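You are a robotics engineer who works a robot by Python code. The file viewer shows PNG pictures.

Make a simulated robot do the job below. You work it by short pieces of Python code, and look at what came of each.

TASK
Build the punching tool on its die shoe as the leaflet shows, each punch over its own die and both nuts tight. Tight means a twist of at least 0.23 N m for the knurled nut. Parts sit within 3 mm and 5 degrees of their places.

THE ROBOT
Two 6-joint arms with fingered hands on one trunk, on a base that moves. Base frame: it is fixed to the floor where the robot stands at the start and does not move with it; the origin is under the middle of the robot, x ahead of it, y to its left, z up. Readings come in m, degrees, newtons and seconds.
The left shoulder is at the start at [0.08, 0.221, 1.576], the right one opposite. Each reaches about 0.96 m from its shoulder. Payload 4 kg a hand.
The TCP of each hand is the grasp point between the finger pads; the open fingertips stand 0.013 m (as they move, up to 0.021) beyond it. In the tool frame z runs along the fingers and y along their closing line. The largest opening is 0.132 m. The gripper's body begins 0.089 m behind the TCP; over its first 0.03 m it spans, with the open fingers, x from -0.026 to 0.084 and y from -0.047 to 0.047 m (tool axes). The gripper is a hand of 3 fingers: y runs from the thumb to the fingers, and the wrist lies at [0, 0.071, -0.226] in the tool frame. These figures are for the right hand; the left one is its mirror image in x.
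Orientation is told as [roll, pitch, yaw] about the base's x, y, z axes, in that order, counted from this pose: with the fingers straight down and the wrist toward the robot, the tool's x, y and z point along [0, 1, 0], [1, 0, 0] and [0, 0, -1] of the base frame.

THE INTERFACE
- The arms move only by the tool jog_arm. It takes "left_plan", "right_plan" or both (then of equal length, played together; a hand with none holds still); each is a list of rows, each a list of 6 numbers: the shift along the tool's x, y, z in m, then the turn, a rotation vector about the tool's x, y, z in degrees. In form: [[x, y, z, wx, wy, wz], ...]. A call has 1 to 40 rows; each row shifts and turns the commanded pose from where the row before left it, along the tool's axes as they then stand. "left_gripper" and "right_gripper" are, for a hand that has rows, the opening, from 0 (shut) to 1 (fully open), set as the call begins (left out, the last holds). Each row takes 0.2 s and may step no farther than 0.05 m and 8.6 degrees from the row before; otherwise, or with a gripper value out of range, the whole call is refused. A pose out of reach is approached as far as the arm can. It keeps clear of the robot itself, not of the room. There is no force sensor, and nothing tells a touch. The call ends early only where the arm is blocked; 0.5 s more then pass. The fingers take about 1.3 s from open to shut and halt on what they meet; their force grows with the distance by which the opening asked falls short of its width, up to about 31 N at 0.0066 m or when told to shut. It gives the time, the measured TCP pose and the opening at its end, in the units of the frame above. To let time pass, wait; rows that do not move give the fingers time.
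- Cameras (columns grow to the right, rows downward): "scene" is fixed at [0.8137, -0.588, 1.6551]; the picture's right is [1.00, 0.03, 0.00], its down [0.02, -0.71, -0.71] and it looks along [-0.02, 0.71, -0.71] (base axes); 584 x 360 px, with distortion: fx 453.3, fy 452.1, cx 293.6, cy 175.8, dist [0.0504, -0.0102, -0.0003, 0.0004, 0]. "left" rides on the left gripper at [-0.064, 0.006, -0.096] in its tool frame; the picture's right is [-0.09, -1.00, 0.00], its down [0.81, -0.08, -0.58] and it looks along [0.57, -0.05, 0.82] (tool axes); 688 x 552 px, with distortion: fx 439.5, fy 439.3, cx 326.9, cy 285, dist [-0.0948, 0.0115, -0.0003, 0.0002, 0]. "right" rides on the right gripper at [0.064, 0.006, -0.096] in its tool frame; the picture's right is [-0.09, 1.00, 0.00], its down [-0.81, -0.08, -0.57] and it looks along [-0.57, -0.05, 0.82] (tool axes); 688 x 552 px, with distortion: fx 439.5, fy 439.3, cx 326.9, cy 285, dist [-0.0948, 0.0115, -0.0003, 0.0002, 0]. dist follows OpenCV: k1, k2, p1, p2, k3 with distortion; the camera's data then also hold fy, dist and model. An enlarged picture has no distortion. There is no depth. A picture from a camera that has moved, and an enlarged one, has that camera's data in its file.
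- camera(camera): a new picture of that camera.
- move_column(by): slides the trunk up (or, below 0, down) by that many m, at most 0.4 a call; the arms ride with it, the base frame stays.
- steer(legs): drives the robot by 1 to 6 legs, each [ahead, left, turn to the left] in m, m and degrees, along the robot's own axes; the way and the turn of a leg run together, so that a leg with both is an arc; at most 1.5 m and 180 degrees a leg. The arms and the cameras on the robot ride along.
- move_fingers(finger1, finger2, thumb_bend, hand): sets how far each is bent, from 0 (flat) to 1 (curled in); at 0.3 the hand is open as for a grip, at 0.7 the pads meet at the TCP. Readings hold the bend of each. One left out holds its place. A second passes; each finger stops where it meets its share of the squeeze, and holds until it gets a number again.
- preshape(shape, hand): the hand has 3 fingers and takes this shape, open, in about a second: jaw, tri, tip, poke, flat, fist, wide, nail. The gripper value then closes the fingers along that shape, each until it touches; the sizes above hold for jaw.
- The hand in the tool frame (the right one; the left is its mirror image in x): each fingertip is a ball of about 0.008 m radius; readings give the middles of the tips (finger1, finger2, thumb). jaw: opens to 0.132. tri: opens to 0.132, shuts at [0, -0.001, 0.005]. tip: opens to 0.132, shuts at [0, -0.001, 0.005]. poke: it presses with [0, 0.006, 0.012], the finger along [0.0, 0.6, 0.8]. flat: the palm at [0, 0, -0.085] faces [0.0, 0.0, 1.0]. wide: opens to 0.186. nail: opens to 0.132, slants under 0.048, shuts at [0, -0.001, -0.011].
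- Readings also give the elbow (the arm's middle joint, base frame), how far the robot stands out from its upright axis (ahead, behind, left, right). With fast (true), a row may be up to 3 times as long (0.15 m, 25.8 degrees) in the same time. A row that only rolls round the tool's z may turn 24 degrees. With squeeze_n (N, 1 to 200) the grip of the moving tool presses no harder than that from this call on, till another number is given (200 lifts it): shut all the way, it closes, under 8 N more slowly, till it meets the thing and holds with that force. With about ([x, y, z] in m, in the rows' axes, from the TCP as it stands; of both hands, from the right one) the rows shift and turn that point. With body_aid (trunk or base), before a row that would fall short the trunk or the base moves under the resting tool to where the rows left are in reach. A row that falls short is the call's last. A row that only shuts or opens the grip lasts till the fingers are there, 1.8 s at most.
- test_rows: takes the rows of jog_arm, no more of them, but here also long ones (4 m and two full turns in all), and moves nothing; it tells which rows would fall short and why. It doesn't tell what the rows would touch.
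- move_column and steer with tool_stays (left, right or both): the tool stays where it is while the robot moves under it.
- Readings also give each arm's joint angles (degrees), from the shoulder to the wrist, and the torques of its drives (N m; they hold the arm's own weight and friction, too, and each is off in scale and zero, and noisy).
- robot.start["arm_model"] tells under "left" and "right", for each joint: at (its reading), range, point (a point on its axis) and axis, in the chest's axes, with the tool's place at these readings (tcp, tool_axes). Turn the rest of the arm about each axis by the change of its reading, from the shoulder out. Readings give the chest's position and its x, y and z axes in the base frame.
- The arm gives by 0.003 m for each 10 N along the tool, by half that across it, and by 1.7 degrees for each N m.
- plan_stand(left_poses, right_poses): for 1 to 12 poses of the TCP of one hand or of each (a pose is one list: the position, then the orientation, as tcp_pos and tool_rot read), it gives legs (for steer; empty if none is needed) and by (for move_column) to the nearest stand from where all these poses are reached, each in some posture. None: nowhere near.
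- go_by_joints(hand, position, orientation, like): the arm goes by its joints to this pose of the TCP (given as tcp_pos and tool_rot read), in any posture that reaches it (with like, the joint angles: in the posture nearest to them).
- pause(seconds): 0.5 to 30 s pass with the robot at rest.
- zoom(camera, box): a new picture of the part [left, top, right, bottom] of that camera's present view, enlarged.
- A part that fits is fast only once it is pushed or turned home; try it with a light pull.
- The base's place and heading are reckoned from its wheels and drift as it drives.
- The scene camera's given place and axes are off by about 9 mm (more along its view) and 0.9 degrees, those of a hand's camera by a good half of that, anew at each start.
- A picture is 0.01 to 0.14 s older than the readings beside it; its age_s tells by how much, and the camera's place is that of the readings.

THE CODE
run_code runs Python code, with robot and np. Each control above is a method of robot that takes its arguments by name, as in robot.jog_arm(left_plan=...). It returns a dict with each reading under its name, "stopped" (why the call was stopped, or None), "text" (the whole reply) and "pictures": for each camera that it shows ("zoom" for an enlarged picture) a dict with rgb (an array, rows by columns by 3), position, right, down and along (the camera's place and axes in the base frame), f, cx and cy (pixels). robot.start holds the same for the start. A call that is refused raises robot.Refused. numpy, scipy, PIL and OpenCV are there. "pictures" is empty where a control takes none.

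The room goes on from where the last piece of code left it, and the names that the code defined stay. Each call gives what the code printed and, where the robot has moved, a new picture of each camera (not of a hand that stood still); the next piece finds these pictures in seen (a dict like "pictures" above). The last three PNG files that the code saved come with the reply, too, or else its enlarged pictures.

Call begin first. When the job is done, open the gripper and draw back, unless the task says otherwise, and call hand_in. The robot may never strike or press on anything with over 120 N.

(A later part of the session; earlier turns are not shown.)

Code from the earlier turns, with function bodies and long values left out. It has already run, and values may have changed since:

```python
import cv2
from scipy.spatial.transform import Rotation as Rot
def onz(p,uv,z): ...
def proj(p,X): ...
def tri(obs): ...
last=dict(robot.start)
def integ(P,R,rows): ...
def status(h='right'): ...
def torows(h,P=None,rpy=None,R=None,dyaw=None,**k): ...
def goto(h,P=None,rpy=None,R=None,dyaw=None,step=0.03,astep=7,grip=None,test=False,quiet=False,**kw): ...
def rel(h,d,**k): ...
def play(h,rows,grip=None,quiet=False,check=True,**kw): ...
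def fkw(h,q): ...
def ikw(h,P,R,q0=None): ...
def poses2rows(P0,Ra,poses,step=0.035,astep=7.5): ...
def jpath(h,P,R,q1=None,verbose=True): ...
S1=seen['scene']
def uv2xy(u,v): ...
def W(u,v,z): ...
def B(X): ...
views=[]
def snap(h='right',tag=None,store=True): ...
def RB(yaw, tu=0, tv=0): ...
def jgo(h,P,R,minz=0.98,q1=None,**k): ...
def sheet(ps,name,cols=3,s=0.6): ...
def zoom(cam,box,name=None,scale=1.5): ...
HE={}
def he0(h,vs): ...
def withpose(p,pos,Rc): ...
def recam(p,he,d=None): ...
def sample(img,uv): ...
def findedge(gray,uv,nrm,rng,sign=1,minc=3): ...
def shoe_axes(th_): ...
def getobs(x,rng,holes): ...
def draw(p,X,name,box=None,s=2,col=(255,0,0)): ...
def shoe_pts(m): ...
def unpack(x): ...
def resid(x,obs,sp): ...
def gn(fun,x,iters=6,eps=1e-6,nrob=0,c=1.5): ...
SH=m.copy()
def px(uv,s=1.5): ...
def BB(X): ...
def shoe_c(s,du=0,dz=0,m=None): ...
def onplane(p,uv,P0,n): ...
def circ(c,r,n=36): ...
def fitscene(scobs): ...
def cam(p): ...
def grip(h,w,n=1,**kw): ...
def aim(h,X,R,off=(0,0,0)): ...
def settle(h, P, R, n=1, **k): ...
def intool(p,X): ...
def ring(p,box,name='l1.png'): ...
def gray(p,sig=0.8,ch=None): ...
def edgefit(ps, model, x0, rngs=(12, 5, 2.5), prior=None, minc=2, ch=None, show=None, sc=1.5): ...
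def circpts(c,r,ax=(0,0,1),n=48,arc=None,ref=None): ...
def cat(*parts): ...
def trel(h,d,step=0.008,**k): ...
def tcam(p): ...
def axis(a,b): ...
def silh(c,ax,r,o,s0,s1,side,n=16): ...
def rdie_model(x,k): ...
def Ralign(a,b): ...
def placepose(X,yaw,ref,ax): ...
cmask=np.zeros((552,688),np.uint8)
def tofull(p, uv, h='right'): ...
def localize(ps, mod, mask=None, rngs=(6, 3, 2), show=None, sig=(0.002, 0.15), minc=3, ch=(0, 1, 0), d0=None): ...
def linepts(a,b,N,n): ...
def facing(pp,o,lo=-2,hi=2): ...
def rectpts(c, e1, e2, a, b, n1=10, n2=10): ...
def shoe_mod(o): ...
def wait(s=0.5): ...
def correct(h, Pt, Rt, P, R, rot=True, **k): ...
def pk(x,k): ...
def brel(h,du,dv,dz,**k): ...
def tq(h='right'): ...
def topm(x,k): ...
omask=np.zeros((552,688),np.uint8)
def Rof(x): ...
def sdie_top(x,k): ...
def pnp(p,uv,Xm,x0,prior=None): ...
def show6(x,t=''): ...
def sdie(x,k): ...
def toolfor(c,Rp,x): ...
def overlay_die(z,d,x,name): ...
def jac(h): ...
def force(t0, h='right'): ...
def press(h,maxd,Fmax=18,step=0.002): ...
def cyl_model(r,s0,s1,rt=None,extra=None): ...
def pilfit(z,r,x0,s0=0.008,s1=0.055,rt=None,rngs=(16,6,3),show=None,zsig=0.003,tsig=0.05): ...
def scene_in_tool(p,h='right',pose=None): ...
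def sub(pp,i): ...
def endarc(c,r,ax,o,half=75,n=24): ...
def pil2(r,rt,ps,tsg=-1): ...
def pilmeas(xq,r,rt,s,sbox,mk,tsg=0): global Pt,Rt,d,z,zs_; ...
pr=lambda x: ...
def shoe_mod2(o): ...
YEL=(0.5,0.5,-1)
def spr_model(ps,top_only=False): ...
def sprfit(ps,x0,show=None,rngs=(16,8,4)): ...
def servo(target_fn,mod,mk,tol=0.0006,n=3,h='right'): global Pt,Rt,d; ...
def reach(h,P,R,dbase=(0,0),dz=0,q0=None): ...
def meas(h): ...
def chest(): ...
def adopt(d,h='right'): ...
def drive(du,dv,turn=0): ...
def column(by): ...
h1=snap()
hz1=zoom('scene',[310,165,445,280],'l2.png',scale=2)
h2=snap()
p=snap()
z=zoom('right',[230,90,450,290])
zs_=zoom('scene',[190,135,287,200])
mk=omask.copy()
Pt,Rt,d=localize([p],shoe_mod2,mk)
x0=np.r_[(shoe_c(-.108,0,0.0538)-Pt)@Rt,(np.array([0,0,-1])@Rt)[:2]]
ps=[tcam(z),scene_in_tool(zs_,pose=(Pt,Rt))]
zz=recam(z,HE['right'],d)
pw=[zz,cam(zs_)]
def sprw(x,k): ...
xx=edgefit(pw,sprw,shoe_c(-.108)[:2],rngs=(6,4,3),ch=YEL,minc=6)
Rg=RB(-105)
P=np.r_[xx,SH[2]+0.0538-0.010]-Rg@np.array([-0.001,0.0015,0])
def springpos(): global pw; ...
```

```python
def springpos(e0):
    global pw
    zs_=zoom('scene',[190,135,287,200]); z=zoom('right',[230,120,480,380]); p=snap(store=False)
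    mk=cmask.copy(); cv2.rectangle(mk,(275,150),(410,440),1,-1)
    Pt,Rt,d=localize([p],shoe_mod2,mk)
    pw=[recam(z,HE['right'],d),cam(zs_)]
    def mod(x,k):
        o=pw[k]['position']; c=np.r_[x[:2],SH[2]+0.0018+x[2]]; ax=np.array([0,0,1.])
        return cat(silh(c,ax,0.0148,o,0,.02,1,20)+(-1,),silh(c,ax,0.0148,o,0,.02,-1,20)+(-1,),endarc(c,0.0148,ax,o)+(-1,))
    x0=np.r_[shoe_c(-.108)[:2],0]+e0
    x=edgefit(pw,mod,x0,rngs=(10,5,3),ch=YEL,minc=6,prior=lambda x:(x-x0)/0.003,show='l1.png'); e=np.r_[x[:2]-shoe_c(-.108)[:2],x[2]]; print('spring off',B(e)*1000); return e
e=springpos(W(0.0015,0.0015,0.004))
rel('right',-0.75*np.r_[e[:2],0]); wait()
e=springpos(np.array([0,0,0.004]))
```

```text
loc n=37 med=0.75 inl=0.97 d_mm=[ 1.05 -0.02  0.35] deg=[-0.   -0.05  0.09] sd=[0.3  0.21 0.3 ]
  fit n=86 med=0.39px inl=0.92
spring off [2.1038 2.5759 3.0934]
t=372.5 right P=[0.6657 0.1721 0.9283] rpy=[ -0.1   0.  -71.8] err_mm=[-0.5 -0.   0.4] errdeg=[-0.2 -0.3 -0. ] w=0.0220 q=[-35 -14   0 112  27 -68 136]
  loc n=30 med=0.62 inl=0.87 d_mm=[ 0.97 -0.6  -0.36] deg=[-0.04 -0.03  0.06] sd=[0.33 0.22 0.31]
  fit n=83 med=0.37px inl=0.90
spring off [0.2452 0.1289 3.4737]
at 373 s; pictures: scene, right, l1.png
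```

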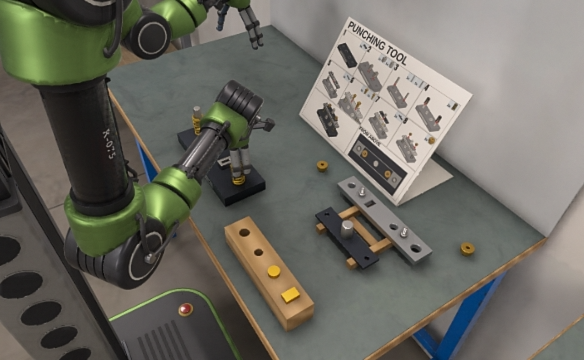

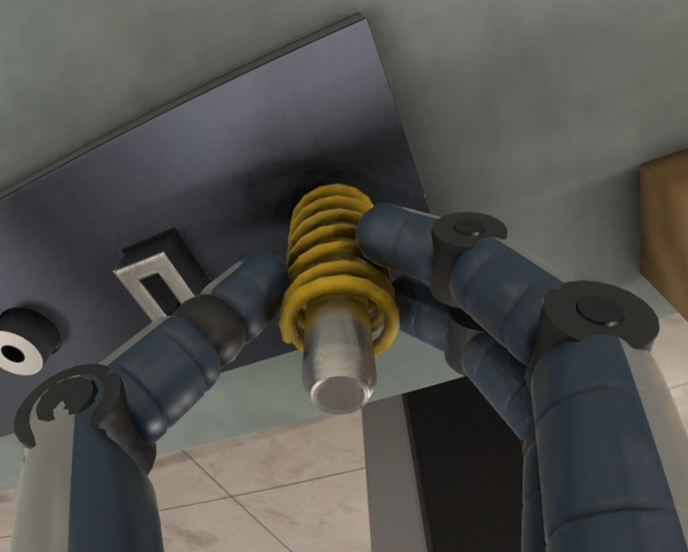

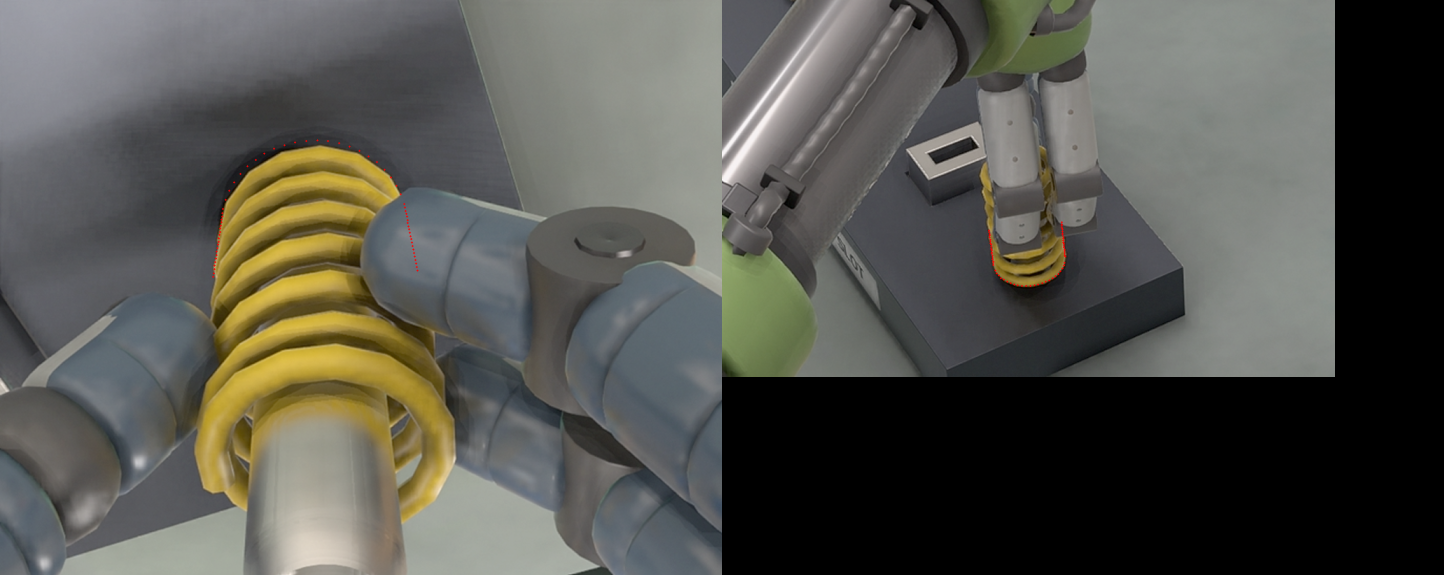

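```python
dd=press('right',0.008,Fmax=2.5,step=0.0015)
grip('right',0.05); wait()
brel('right',0,0,0.075,step=0.015); wait()
p=snap(); z=zoom('right',[230,90,450,290]); zs_=zoom('scene',[190,135,287,200])
mk=omask.copy(); cv2.rectangle(mk,(285,100),(390,280),1,-1)
Pt,Rt,d=localize([p],shoe_mod2,mk); pw=[recam(z,HE['right'],d),cam(zs_)]
xx=edgefit(pw,sprw,shoe_c(-.108)[:2],rngs=(8,4,3),ch=YEL,minc=6); print('spring off',B(np.r_[xx,SH[2]]-shoe_c(-.108))*1000)
draw(pw[1],sprw(shoe_c(-.108)[:2],1)[0],'l2.png',s=2)
c1,c2,c3=cam(h1),cam(h2),cam(hz1)
HP={}
for n,a,b,c in [('big',(442,60),(295,116),(823,517)),('round',(317,125),(294,243),(686,384)),('rect',(191,192),(294,350),(539,241)),('small',(105,241),(294,414),(426,128)),('c1',(502,88),(352,67),(817,601)),('c2',None,(239,62),(927,536)),('c3',(105,285),(327,437),None),('c4',(49,227),(263,435),None),('stud1',(375,114),(290,218),(760,387)),('stud2',(133,241),(291,415),(497,134)),('tp1',(247,325),(434,379),(270,308)),('tp2',None,(483,197),(518,581)),('shank',(339,323),None,(401,370))]:
    o=[(cc,uv) for cc,uv in ((c1,a),(c2,b),(c3,None if c is None else px(c,2))) if uv is not None]
    X,e=tri(o); HP[n]=X; print(n,B(X),e)
```

```text
d=2 z=0.9254 ez=-1.0 F=[-0.6 -1.2  3.7]
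w 0.0494 bend [0.55, 0.55, 0.55] tips [[0.0115, 0.0322, 0.0049], [-0.0124, 0.0334, 0.0049], [-0.0002, -0.0329, 0.0038]]
t=376.7 right P=[0.6649 0.1711 1.0011] rpy=[ -0.1   0.  -71.8] err_mm=[-1.3 -1.  -0.3] errdeg=[-0.2 -0.3 -0. ] w=0.0496 q=[-35 -12   0 123  25 -79 142]
  loc n=101 med=0.79 inl=0.98 d_mm=[ 0.1  -0.56  1.37] deg=[-0.12 -0.17  0.08] sd=[0.2  0.22 0.17]
  fit n=150 med=0.51px inl=0.96
spring off [-0.9636  0.2419  0.    ]
big [ 0.8791 -0.594   0.8823] [array([-1. ,  3.4]), array([-1.3,  2.5]), array([2.8, 2.1])]
round [ 0.8769 -0.525   0.8812] [array([-1.3,  2. ]), array([-0.3,  0.8]), array([1.7, 1.6])]
rect [ 0.8746 -0.4434  0.8803] [array([-0.8,  1.7]), array([-0.4, -0.9]), array([0.5, 0.3])]
small [ 0.8725 -0.3757  0.8806] [array([-0.6,  0.8]), array([-0.3, -0.2]), array([0.2, 0.6])]
c1 [ 0.8545 -0.6179  0.8826] [array([-0.7,  2.5]), array([-1.1,  1.8]), array([2.1, 1.4])]
c2 [ 0.9039 -0.6163  0.8821] [array([1.2, 2.4]), array([1.6, 0.8])]
c3 [ 0.8465 -0.3541  0.8834] [array([-0.1,  2.2]), array([-1.3, -1.4])]
c4 [ 0.8965 -0.3537  0.8849] [array([-0. ,  1.6]), array([-0.9, -0.9])]
stud1 [ 0.8776 -0.5551  0.9113] [array([-1. ,  1.4]), array([-0.1,  2. ]), array([1.7, 1.7])]
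stud2 [ 0.8734 -0.4136  0.911 ] [array([-0.8,  0.8]), array([ 0. , -0.4]), array([0.3, 0.3])]
tp1 [ 0.7729 -0.4179  0.8768] [array([-0.8,  1. ]), array([-0.4,  0.1]), array([0.5, 1.2])]
tp2 [ 0.7769 -0.5589  0.8781] [array([-0.1,  2.1]), array([1. , 1.4])]
shank [ 0.7759 -0.4896  0.9148] [array([-2.,  2.]), array([1.6, 2. ])]
at 377 s; pictures: scene, right, l2.png
```

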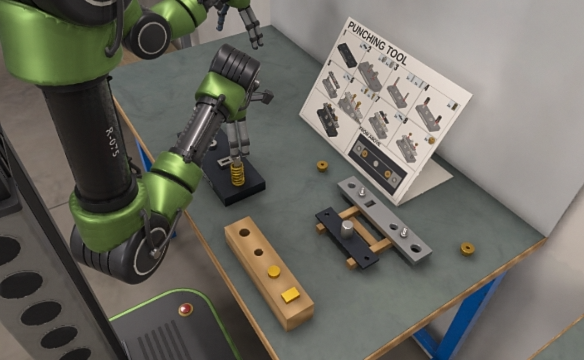

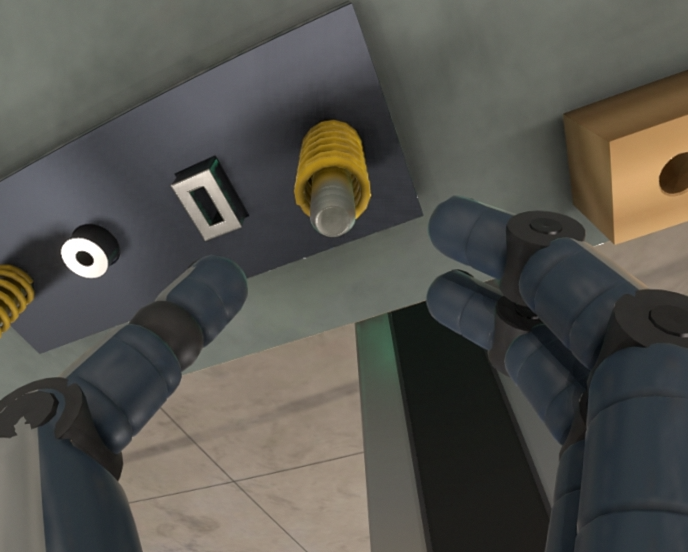

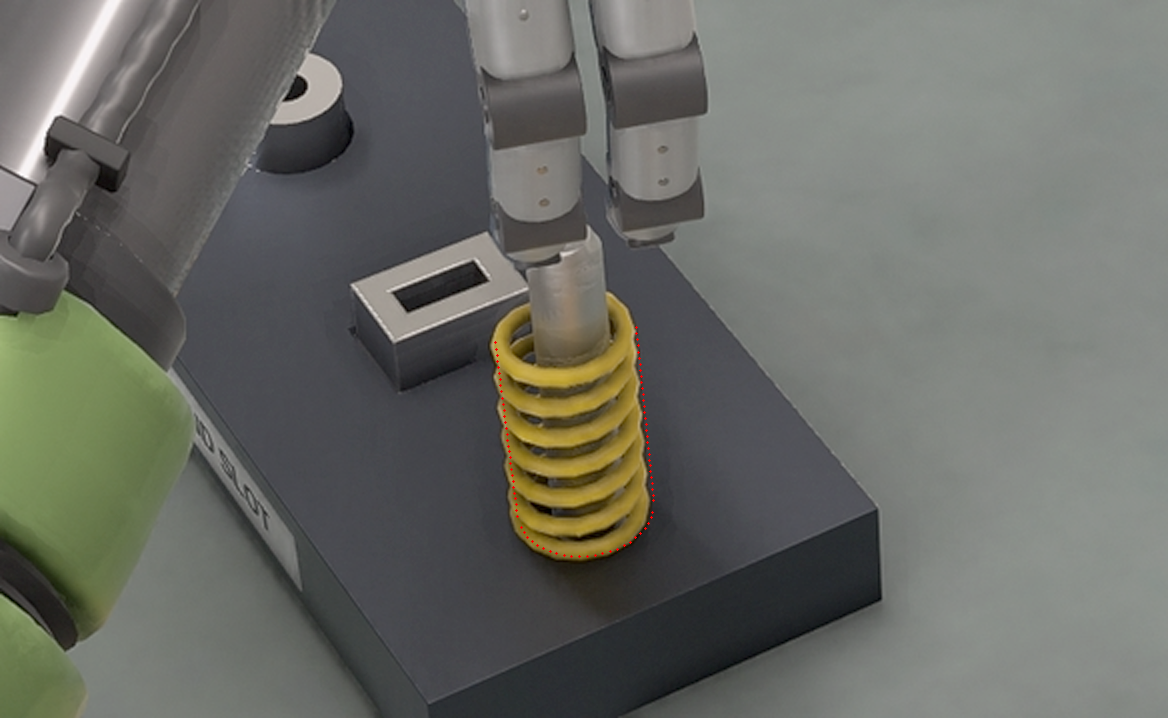

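```python
c0=B(chest()[0]); print(c0)
def reach2(P,R,cu,cv,cz,q0):
    q,e=reach('right',P,R,(cu-c0[0],cv-c0[1]),cz-c0[2],q0); return q,e
HC=W(0.8737,-0.4823,0.8815)
print('place yaw 0')
for cu,cv in ((0.10,-0.14),(0.14,-0.2),(0.14,-0.24),(0.18,-0.24),(0.18,-0.3),(0.22,-0.3),(0.22,-0.36),(0.26,-0.36)):
    print(cu,cv,[ (lambda q,e:(q[3],q[5],q[6],e))(*reach2(shoe_c(0,0,h),RB(1.7),cu,cv,1.583,[-30,30,0,50,20,-100,30])) for h in (0.065,0.10,0.115)])
print('pick yaw -178')
for cu,cv,cz in ((0.315,-0.24,1.515),(0.315,-0.14,1.515),(0.26,-0.14,1.515),(0.24,-0.10,1.515),(0.26,-0.14,1.583),(0.30,-0.1,1.583)):
    print(cu,cv,cz,reach2(HC,RB(-178.3),cu,cv,cz,[10,20,0,70,15,-60,155]))
```

```text
[ 0.3112 -0.2375  1.5159]
place yaw 0
0.1 -0.14 [(np.int64(12), np.int64(-99), np.int64(20), np.float64(1.9)), (np.int64(37), np.int64(-114), np.int64(24), np.float64(0.0)), (np.int64(37), np.int64(-115), np.int64(25), np.float64(6.5))]
0.14 -0.2 [(np.int64(22), np.int64(-102), np.int64(28), np.float64(0.0)), (np.int64(41), np.int64(-113), np.int64(32), np.float64(0.0)), (np.int64(42), np.int64(-115), np.int64(33), np.float64(5.2))]
0.14 -0.24 [(np.int64(12), np.int64(-94), np.int64(29), np.float64(10.1)), (np.int64(24), np.int64(-105), np.int64(32), np.float64(0.0)), (np.int64(33), np.int64(-110), np.int64(34), np.float64(0.0))]
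0.18 -0.24 [(np.int64(33), np.int64(-105), np.int64(35), np.float64(0.0)), (np.int64(46), np.int64(-113), np.int64(39), np.float64(0.0)), (np.int64(48), np.int64(-115), np.int64(40), np.float64(4.7))]
0.18 -0.3 [(np.int64(12), np.int64(-92), np.int64(34), np.float64(13.3)), (np.int64(12), np.int64(-97), np.int64(36), np.float64(0.6)), (np.int64(28), np.int64(-105), np.int64(40), np.float64(0.0))]
0.22 -0.3 [(np.int64(25), np.int64(-99), np.int64(39), np.float64(0.0)), (np.int64(42), np.int64(-109), np.int64(44), np.float64(0.0)), (np.int64(46), np.int64(-112), np.int64(46), np.float64(0.0))]
0.22 -0.36 [(np.int64(12), np.int64(-88), np.int64(39), np.float64(21.3)), (np.int64(12), np.int64(-93), np.int64(41), np.float64(8.5)), (np.int64(12), np.int64(-95), np.int64(42), np.float64(3.4))]
0.26 -0.36 [(np.int64(12), np.int64(-89), np.int64(42), np.float64(6.6)), (np.int64(31), np.int64(-101), np.int64(48), np.float64(0.0)), (np.int64(37), np.int64(-105), np.int64(50), np.float64(0.0))]
pick yaw -178
0.315 -0.24 1.515 (array([  4,   5,   0,  85,   5, -50, 172]), np.float64(3.5))
0.315 -0.14 1.515 (array([ 16,   8,   0,  81,  15, -52, 157]), np.float64(0.0))
0.26 -0.14 1.515 (array([ 15,  17,   0,  69,  14, -48, 158]), np.float64(0.0))
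0.24 -0.1 1.515 (array([ 18,  22,   0,  61,  18, -47, 152]), np.float64(0.0))
0.26 -0.14 1.583 (array([ 15,  21,   0,  52,  18, -35, 152]), np.float64(0.0))
0.3 -0.1 1.583 (array([ 21,  15,   0,  60,  23, -40, 145]), np.float64(0.0))
at 377 s; pictures: none, as the robot has not moved
```

```python
goto('right',W(0.70,-0.32,1.03),R=RB(-115))
r=drive(-0.02,0.10); wait()
p=snap(); mk=omask.copy()
Pt,Rt,d=localize([p],shoe_mod2,mk,rngs=(8,4,2),show=['l2.png']); 
grip('right',0.068)
goto('right',W(0.80,-0.45,1.02),R=RB(-150))
goto('right',np.r_[HC[:2],0.98],R=RB(-178.3)); wait()
h3=snap()
goto('right',np.r_[HC[:2],0.925],R=RB(-178.3),step=0.012); wait(1)
h4=snap()
sheet([h3,h4],'v.png',cols=2,s=1)
```

```text
t=378.6 right P=[0.7588 0.1198 1.031 ] rpy=[  0.1  -0.1 -81.3] err_mm=[-1.5  0.3  1. ] errdeg=[-0.1 -0.1  0.3] w=0.0496 q=[-15 -11   0 127  30 -88 136]
chest [ 0.293  -0.1398  1.5153] head -0.10733794033900779
  loc n=52 med=0.33 inl=0.96 d_mm=[-0.9   0.67 -0.11] deg=[-0.15 -0.01 -0.  ] sd=[0.61 0.56 0.72]
w 0.0665 bend [0.5, 0.5, 0.49] tips [[0.0123, 0.0419, 0.0048], [-0.0121, 0.04, 0.0048], [0.0003, -0.0425, 0.0047]]
t=386.0 right P=[0.9132 0.0663 1.0213] rpy=[   0.2   -0.1 -116.5] err_mm=[-2.3 -0.   1.3] errdeg=[-0.2 -0.1  0.1] w=0.0666 q=[ 18   3   0 111  29 -86 136]
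t=387.6 right P=[0.9947 0.0782 0.9821] rpy=[  -0.1   -0.1 -144.7] err_mm=[-0.1 -1.9  2.1] errdeg=[0.  0.1 0.2] w=0.0665 q=[ 16  11   0  94  13 -67 161]
t=389.6 right P=[0.9946 0.0816 0.9258] rpy=[  -0.1   -0.1 -144.6] err_mm=[-0.2  1.5  0.8] errdeg=[0.  0.1 0.3] w=0.0665 q=[ 16  10   0  86  14 -59 159]
at 391 s; pictures: scene, right, left, l2.png, v.png
```

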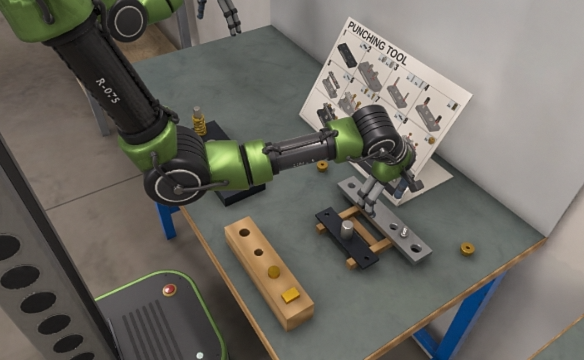

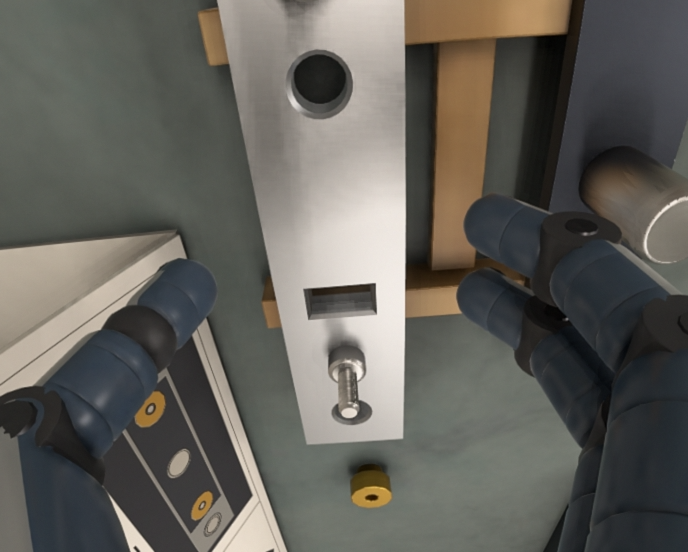

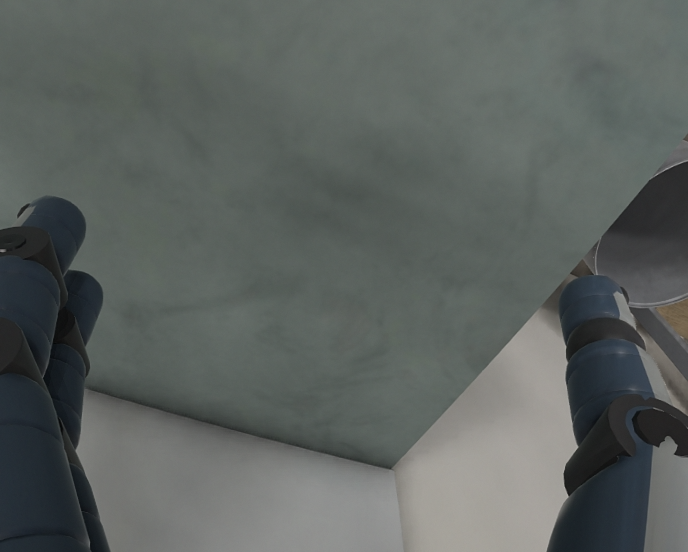

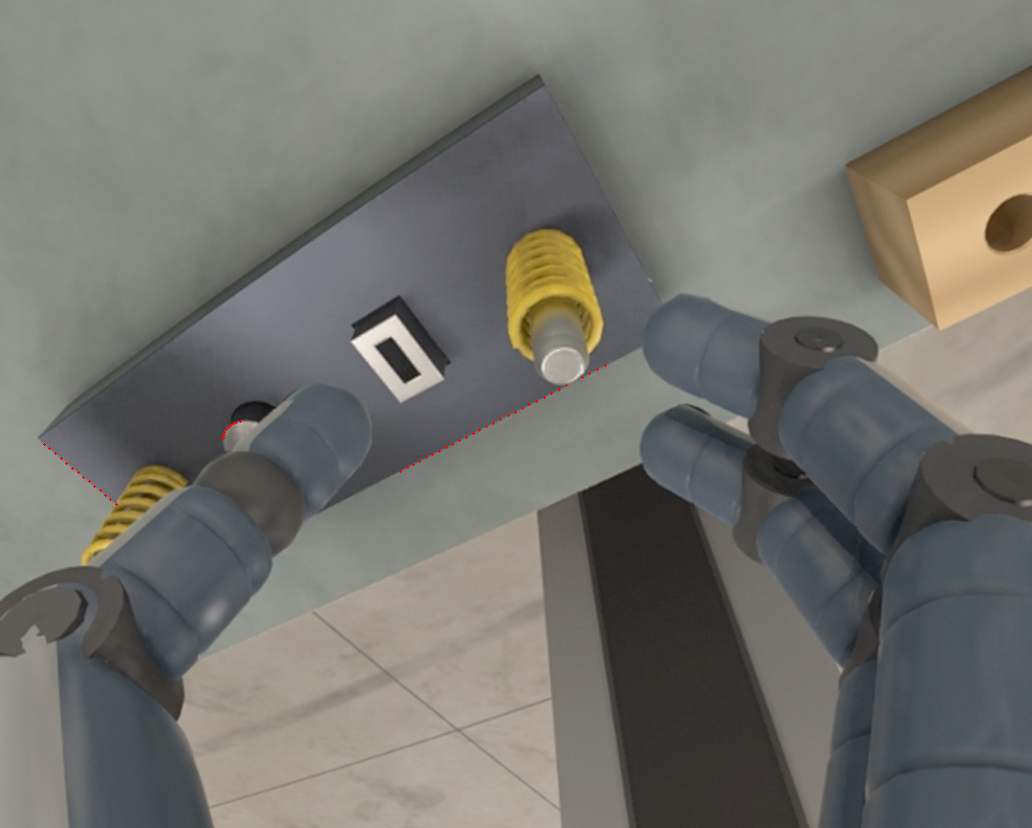

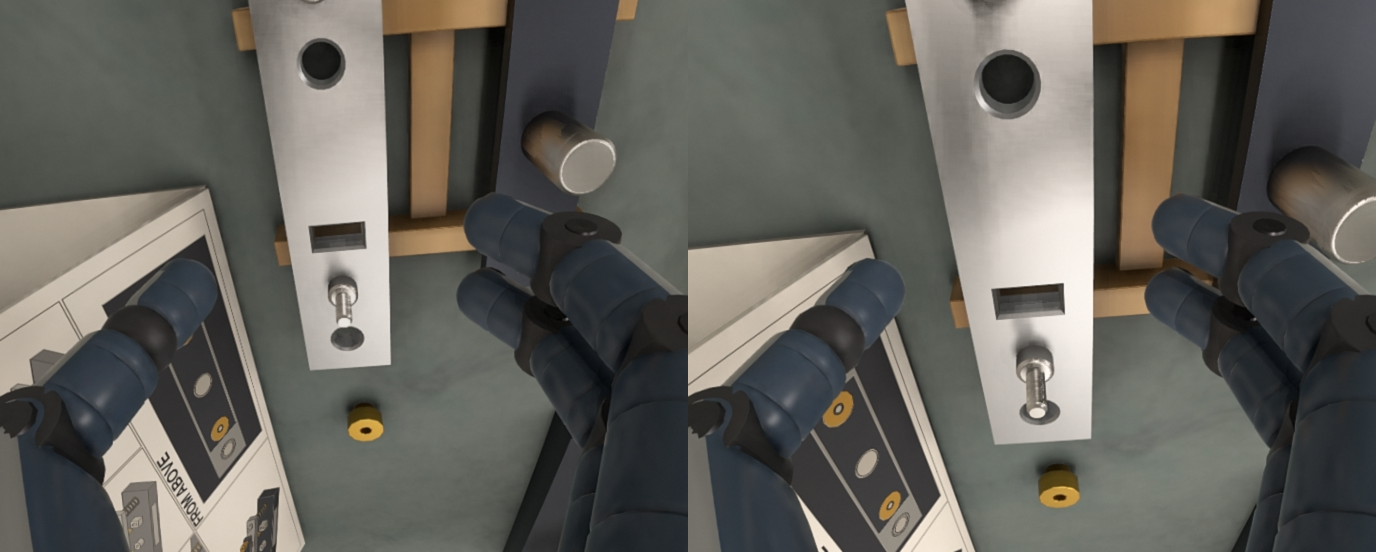

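```python
HDIM=np.array([0.262,0.050,0.0120,0.0102,0.0100,0.0155,0.0275])  # L,W,r big,r round,r small,rect x,rect y (outer chamfer)
def holder_pts(c,R,o,D=None,holes=True):
    D=HDIM if D is None else D
    e1,e2,e3=R.T
    parts=[facing(rectpts(c,e1,e2,D[0],D[1],60,14),o,0.02)+(0,)]
    if holes:
        for s,r in ((.108,D[2]),(.04,D[3]),(-.108,D[4])): parts.append(circpts(c+e1*s,r,e3,n=36,ref=e1)+(1,))
        parts.append(rectpts(c-e1*.04,e1,e2,D[5],D[6],8,14)+(1,))
    return cat(*parts)
hv=[h1,h2,h3,h4]
def hmod_all(x,k):
    o=cam(hv[k])['position']; y=x[7+6*k:13+6*k]
    R=Rot.from_rotvec(y[3:]).as_matrix()@RB(-178.3)
    X,T,N,sg=holder_pts(y[:3],R,hv0[k][0],x[:7]) if False else (None,)*4
    e1,e2,e3=R.T; c=y[:3]; D=x[:7]
    rp=rectpts(c,e1,e2,D[0],D[1],60,14); parts=[sub(rp,hvis[k])+(0,)]
    for s,r in ((.108,D[2]),(.04,D[3]),(-.108,D[4])): parts.append(circpts(c+e1*s,r,e3,n=36,ref=e1)+(1,))
    parts.append(rectpts(c-e1*.04,e1,e2,D[5],D[6],8,14)+(1,))
    return cat(*parts)
cs=[W(0.8757,-0.4848,0.883)]*2+[W(0.8737,-0.4823,0.883)]*2
hvis=[]
for k in range(4):
    R=RB(-178.3); X,T,N=rectpts(cs[k],R[:,0],R[:,1],0.262,0.05,60,14); v=X-cam(hv[k])['position']; v/=np.linalg.norm(v,axis=1,keepdims=True)
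    hvis.append(((v*N).sum(1)>0.02)&(v@cam(hv[k])['along']>0.62))
x0=np.r_[HDIM,np.concatenate([np.r_[c,0,0,0] for c in cs])]
sig=np.r_[[0.005]*7,np.tile([.005,.005,.003,.004,.004,.02],4)]
xh=edgefit([cam(p) for p in hv],hmod_all,x0,rngs=(8,4,2,1.5),prior=lambda x:(x-x0)/sig,minc=4,show='l1.png',sc=1.4)
print(xh[:7]*1000)
for k in range(4): print(B(xh[7+6*k:10+6*k]),np.degrees(xh[10+6*k:13+6*k]))
```

```text
fit n=926 med=0.16px inl=1.00
[264.1878  50.136   11.8392   9.7557   9.7888  15.4939  27.6193]
[ 0.8766 -0.4859  0.8832] [ 0.0644 -0.0077  0.0472]
[ 0.8754 -0.4866  0.8848] [0.0288 0.0224 0.0341]
[ 0.8732 -0.4839  0.8846] [0.0627 0.0143 0.1738]
[ 0.8745 -0.4835  0.8838] [0.0413 0.0259 0.1421]
at 391 s; pictures: l1.png
```

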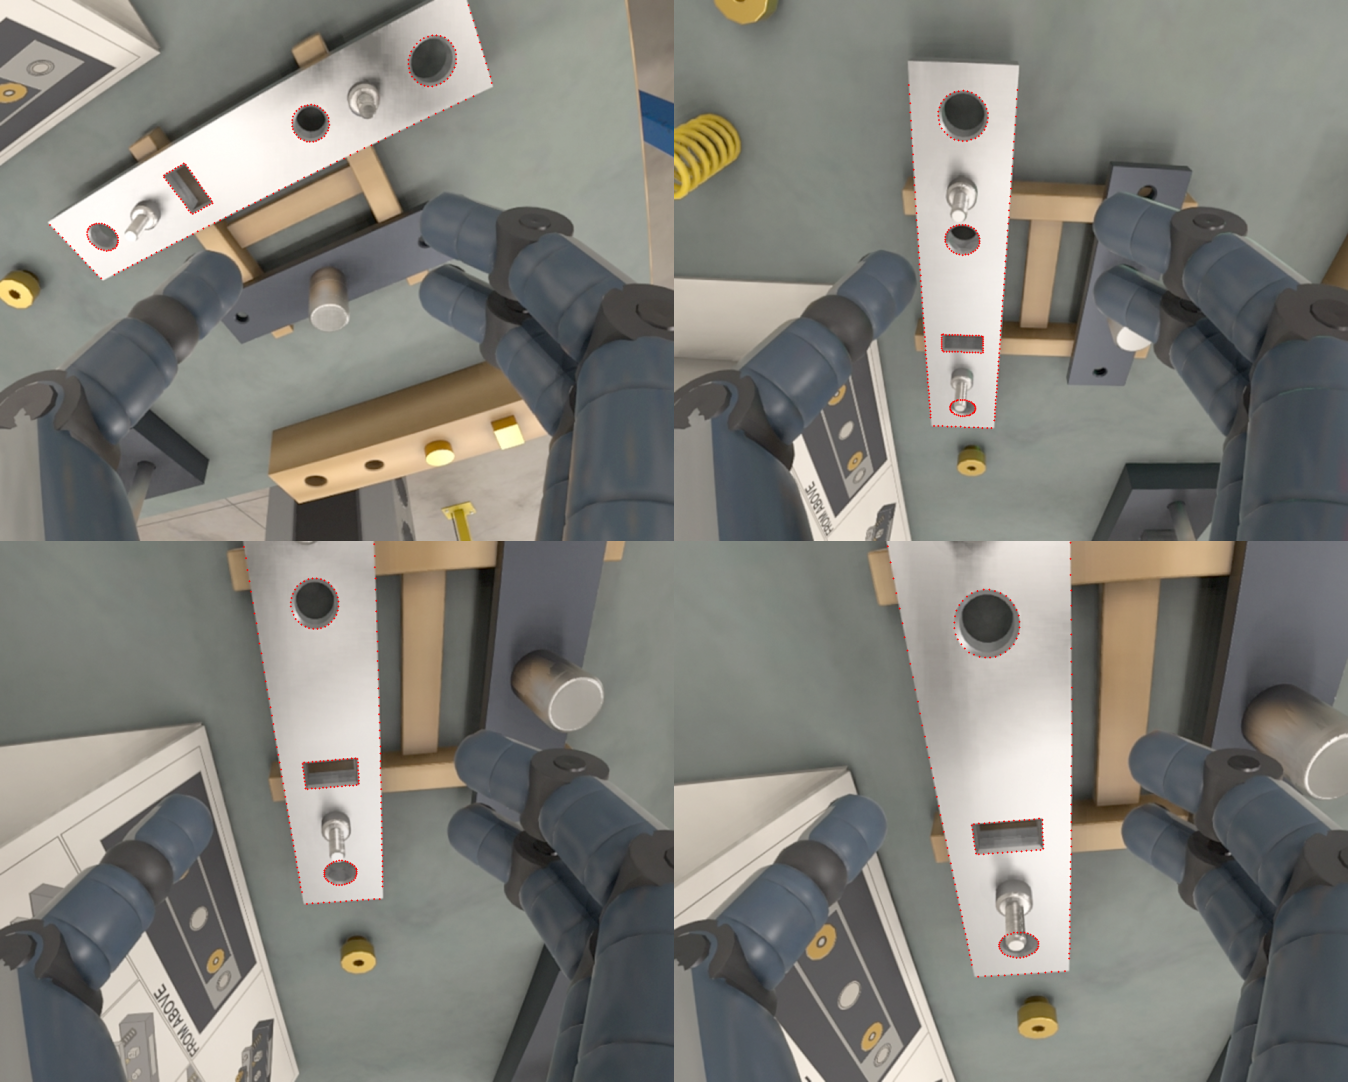

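```python
HDIM=xh[:7].copy(); HDIM[0]=0.264;HDIM[1]=0.0501
tc=tcam(h4)
print('open 66: distal',onplane(tc,[(580,227),(548,317)],np.array([0.0225,0,0]),np.array([1.,0,0]))[0],'knuckle',onplane(tc,[(690,322)],np.array([0.025,0,0]),np.array([1.,0,0])),'thumb knuckle',onplane(tc,[(15,418)],np.array([0.013,0,0]),np.array([1.,0,0])))
print('open 50: distal',onplane(tc,[(545,228)],np.array([0.0225,0,0]),np.array([1.,0,0]))[0],'knuckle',onplane(tc,[(668,321)],np.array([0.025,0,0]),np.array([1.,0,0])),'thumb knuckle',onplane(tc,[(27,412)],np.array([0.013,0,0]),np.array([1.,0,0])))
print('open 20: distal',onplane(tc,[(478,229)],np.array([0.0225,0,0]),np.array([1.,0,0]))[0],'knuckle',onplane(tc,[(610,312)],np.array([0.025,0,0]),np.array([1.,0,0])),'thumb knuckle',onplane(tc,[(77,395)],np.array([0.013,0,0]),np.array([1.,0,0])))
X,e=tri([(cam(h3),(587,166)),(cam(h4),(676,229))]); print('shank',B(X),e); SHK=X
X,e=tri([(cam(h3),(366,430)),(cam(h4),(371,497)),(cam(S1),(322,164))]); print('nut1',B(X),e); NUT1=X
print(B(onz(cam(h4),[(178,232)],0.85)[0]))
```

```text
open 66: distal [ 0.0225  0.0517 -0.0173] knuckle [[ 0.025   0.052  -0.0501]] thumb knuckle [[ 0.013  -0.0547 -0.0494]]
open 50: distal [ 0.0225  0.0447 -0.0167] knuckle [[ 0.025   0.049  -0.0495]] thumb knuckle [[ 0.013  -0.0531 -0.0482]]
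open 20: distal [ 0.0225  0.0315 -0.015 ] knuckle [[ 0.025   0.0419 -0.0465]] thumb knuckle [[ 0.013  -0.045  -0.0447]]
shank [ 0.7682 -0.4833  0.9071] [array([-1.5,  1.8]), array([ 2.2, -2.3])]
nut1 [ 0.8595 -0.2679  0.8704] [array([-1.4, -0.4]), array([1.6, 0.2]), array([-0. , -0.1])]
[ 0.9435 -0.4607  0.85  ]
at 391 s; pictures: none, as the robot has not moved
```

```python
def holderfit(ps,x0,rngs=(6,3,2),show=None,sig=None,mask=None):
    o=HE['right'][0]; R0_=Rof(x0)
    rp=rectpts(x0[:3],R0_[:,0],R0_[:,1],HDIM[0],HDIM[1],70,14); v=rp[0]-o; v/=np.linalg.norm(v,axis=1,keepdims=True)
    vis=((v*rp[2]).sum(1)>0.02)&(v@HE['right'][1][:,2]>0.62)
    if mask is not None:
        uv=proj(tcam(views[0]),rp[0]); vis&=mask[np.clip(uv[:,1],0,551).astype(int),np.clip(uv[:,0],0,687).astype(int)]==0
    def mod(x,k):
        R=Rof(x); e1,e2,e3=R.T; c=x[:3]; D=HDIM
        return cat(sub(rectpts(c,e1,e2,D[0],D[1],70,14),vis)+(0,),circpts(c+e1*.04,D[3],e3,n=40,ref=e1)+(1,),rectpts(c-e1*.04,e1,e2,D[5],D[6],8,14)+(1,))
    x=edgefit([tcam(p) for p in ps],mod,x0,rngs=rngs,minc=4,show=show); show6(x); return x
P4,R4=h4['tcp']; y=xh[25:31]
xh0=np.r_[R4.T@(y[:3]-P4),Rot.from_matrix(R4.T@Rot.from_rotvec(y[3:]).as_matrix()@RB(-178.3)).as_rotvec()]; show6(xh0)
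trel('right',[xh0[0]-0.0002,xh0[1]+0.0003,0.02]); trel('right',[0,0,xh0[2]+0.002-0.02],step=0.006); wait()
p=snap(); xh1=holderfit([p],np.array([0,0,-0.002,0,0,0]),rngs=(10,5,2),show='l1.png')
```

```text
[ 2.59 -0.24 42.05] [0.1  0.05 0.13] []
t=391.6 right P=[0.9954 0.0787 0.9064] rpy=[  -0.1   -0.1 -144.6] err_mm=[-0.7  0.6  1.4] errdeg=[0.  0.1 0.3] w=0.0665 q=[ 16  11   0  82  14 -55 158]
t=393.1 right P=[0.994  0.0781 0.8829] rpy=[  -0.1   -0.1 -144.6] err_mm=[-2.1  0.   2. ] errdeg=[0.  0.1 0.3] w=0.0665 q=[ 16  11   0  78  15 -51 156]
  fit n=183 med=0.17px inl=1.00
 [-0.63 -0.6  -2.13] [ 0.18 -0.03  0.12] []
at 394 s; pictures: scene, right, l1.png
```

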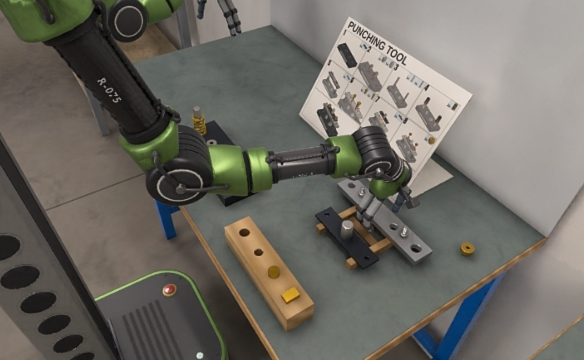

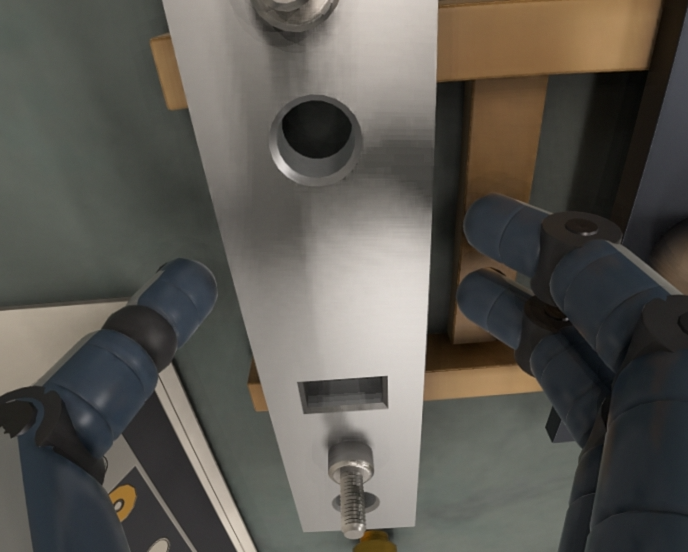

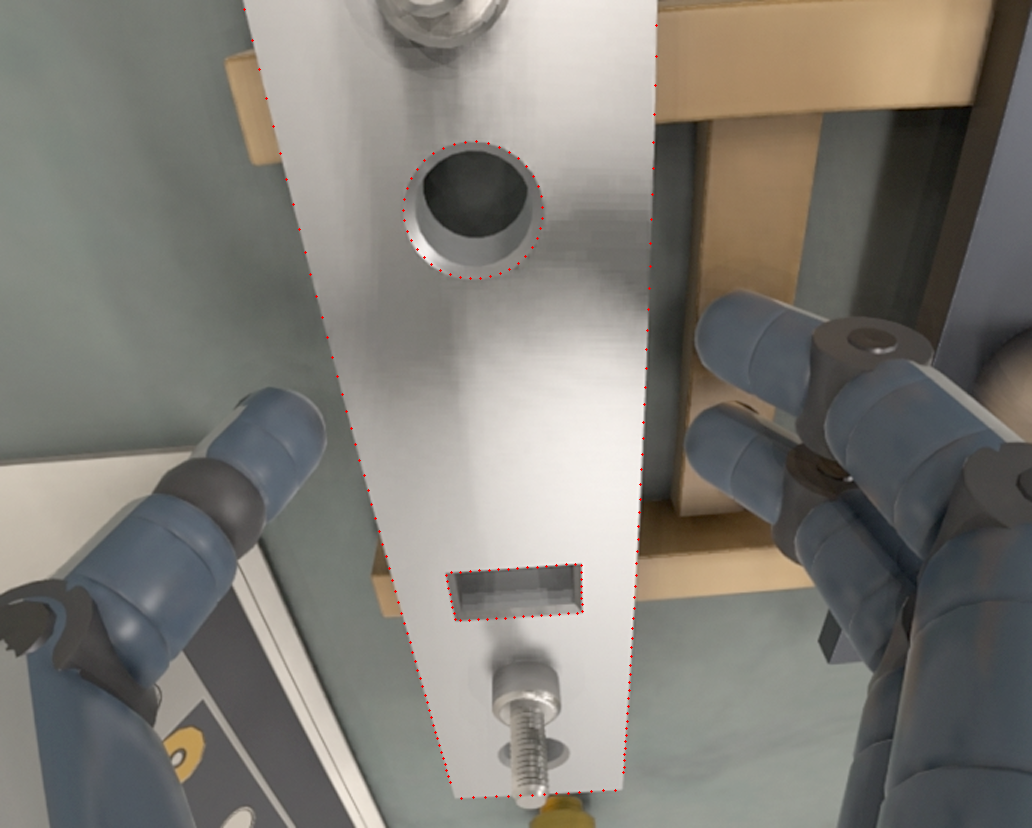

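```python
t0=tq(); grip('right',0,squeeze_n=200); wait(1); print(force(t0))
p=snap(); xh2=holderfit([p],xh1)
brel('right',0,0,0.018,step=0.003); wait(3); print(force(t0),last['right_fingertips'])
p=snap(); xh3=holderfit([p],xh2,rngs=(12,6,3,2),show='l1.png')
zs_=zoom('scene',[320,160,450,280],'l2.png',scale=2)
```

```text
w 0.0453 bend [0.57, 0.57, 0.55] tips [[0.012, 0.0285, 0.0047], [-0.0122, 0.0293, 0.0044], [0.0001, -0.0307, 0.0036]]
[ 0.6  1.7 -4.6]
  fit n=181 med=0.17px inl=1.00
 [-0.66  0.01 -2.57] [ 0.44 -0.    0.12] []
t=398.3 right P=[0.9953 0.0782 0.899 ] rpy=[  -0.1   -0.2 -144.6] err_mm=[-0.8  0.1  0.1] errdeg=[-0.   0.2  0.3] w=0.0450 q=[ 16  10   0  82  14 -54 157]
[  0.5   0.3 -13.8] [[0.012, 0.0301, 0.0047], [-0.0131, 0.0301, 0.0047], [0.0001, -0.0307, 0.0036]]
  fit n=178 med=0.19px inl=1.00
 [-0.75  0.33 -1.87] [1.04 1.2  0.12] []
at 401 s; pictures: scene, right, l1.png, l2.png
```

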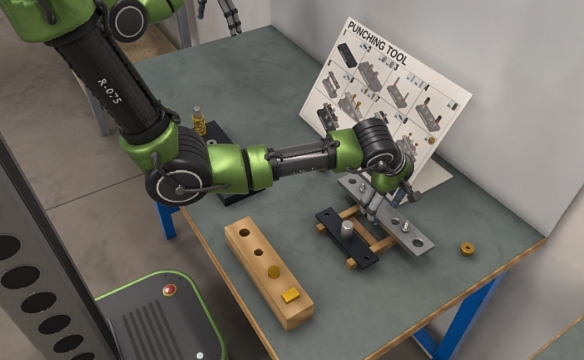

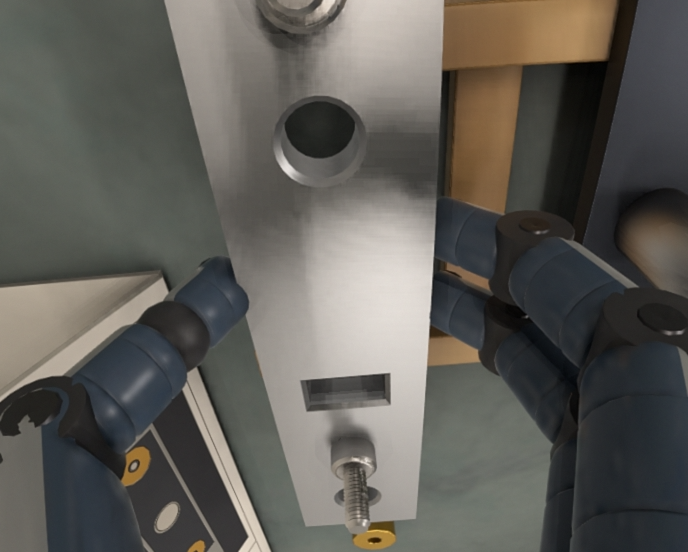

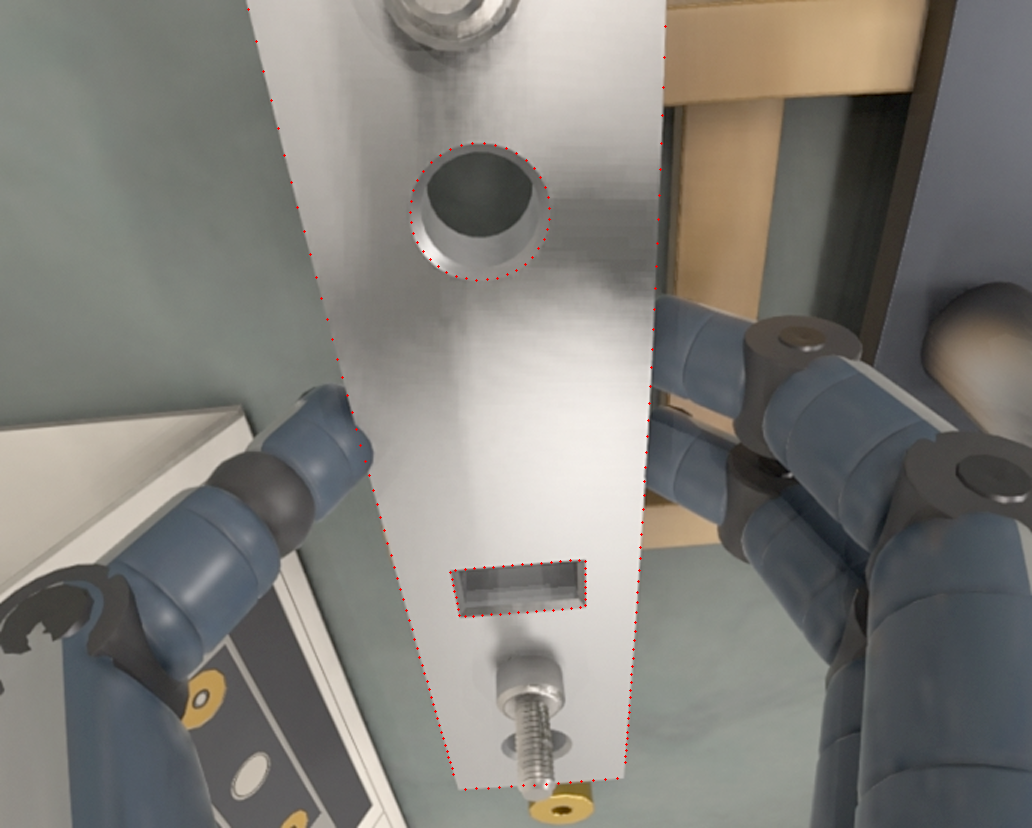

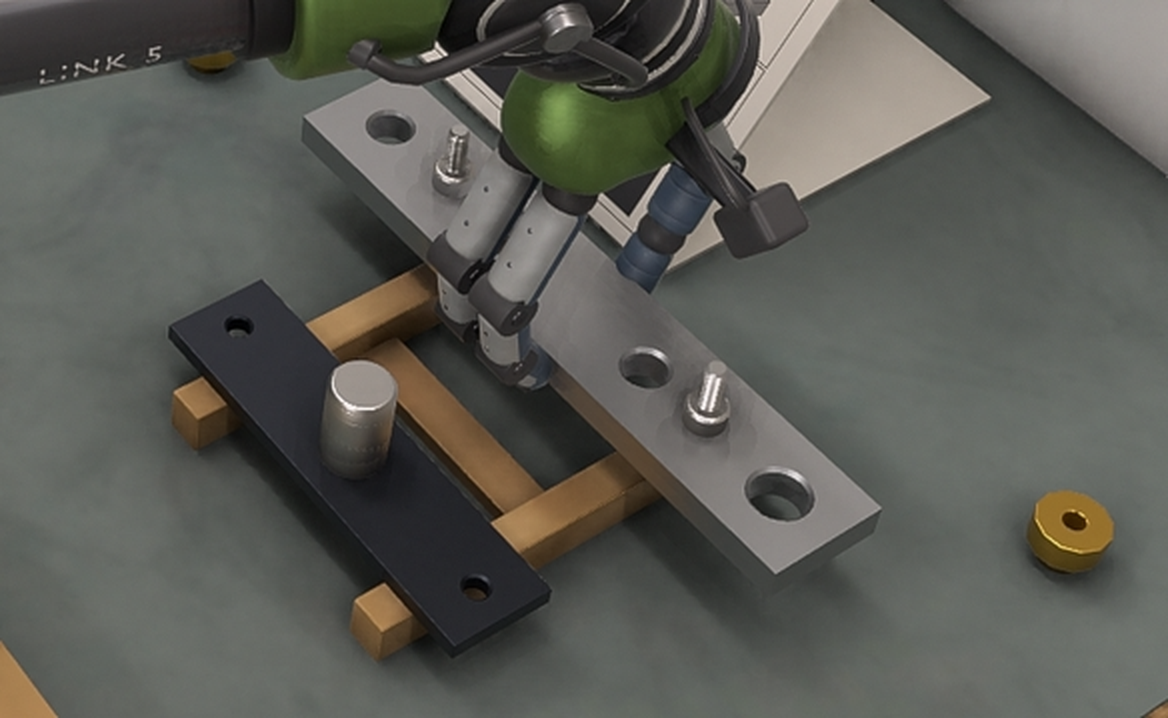

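```python
for i in range(2):
    wait(5); p=snap(store=False); xh3=holderfit([p],xh3,rngs=(8,4,2)); print(last['right_fingertips'])
```

```text
fit n=177 med=0.19px inl=1.00
 [-0.73  0.11 -1.92] [0.8  1.32 0.09] []
[[0.0118, 0.0284, 0.0048], [-0.0123, 0.0298, 0.0042], [0.0001, -0.0307, 0.0036]]
  fit n=180 med=0.18px inl=1.00
 [-0.76 -0.25 -1.58] [0.02 1.54 0.12] []
[[0.0118, 0.0284, 0.0048], [-0.0123, 0.0298, 0.0042], [-0.0001, -0.0321, 0.0038]]
at 411 s; pictures: scene
```

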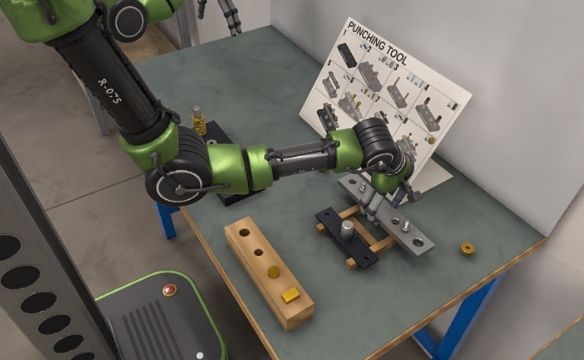

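```python
brel('right',0,0,-0.0185,step=0.003); wait(); print(force(t0))
grip('right',0.064); wait()
p=snap(store=False); xh1=holderfit([p],xh1,rngs=(8,4,2))
trel('right',[xh1[0]-0.0007,xh1[1]+0.0002,xh1[2]+0.004]); wait()
p=snap(store=False); xh1=holderfit([p],np.array([0.0007,0,-0.004,0,0,0]),rngs=(8,4,2))
```

```text
t=413.1 right P=[0.997  0.078  0.8827] rpy=[  -0.2   -0.1 -144.5] err_mm=[ 0.9 -0.1  2.3] errdeg=[0.1 0.2 0.4] w=0.0441 q=[ 16  11   0  78  15 -52 156]
[  1.    0.4 -12.9]
w 0.0635 bend [0.51, 0.51, 0.51] tips [[0.0123, 0.0401, 0.005], [-0.012, 0.0402, 0.0051], [0.0, -0.0415, 0.0053]]
  fit n=186 med=0.17px inl=1.00
 [-0.04 -0.65 -1.42] [ 0.13 -0.04  0.11] []
t=416.3 right P=[0.9953 0.0792 0.8799] rpy=[  -0.2   -0.1 -144.5] err_mm=[-0.7  0.3  2. ] errdeg=[0.1 0.2 0.4] w=0.0635 q=[ 16  11   0  78  15 -51 156]
  fit n=183 med=0.17px inl=1.00
 [ 1.09 -0.52 -4.34] [ 0.14 -0.04  0.11] []
at 417 s; pictures: scene, right
```

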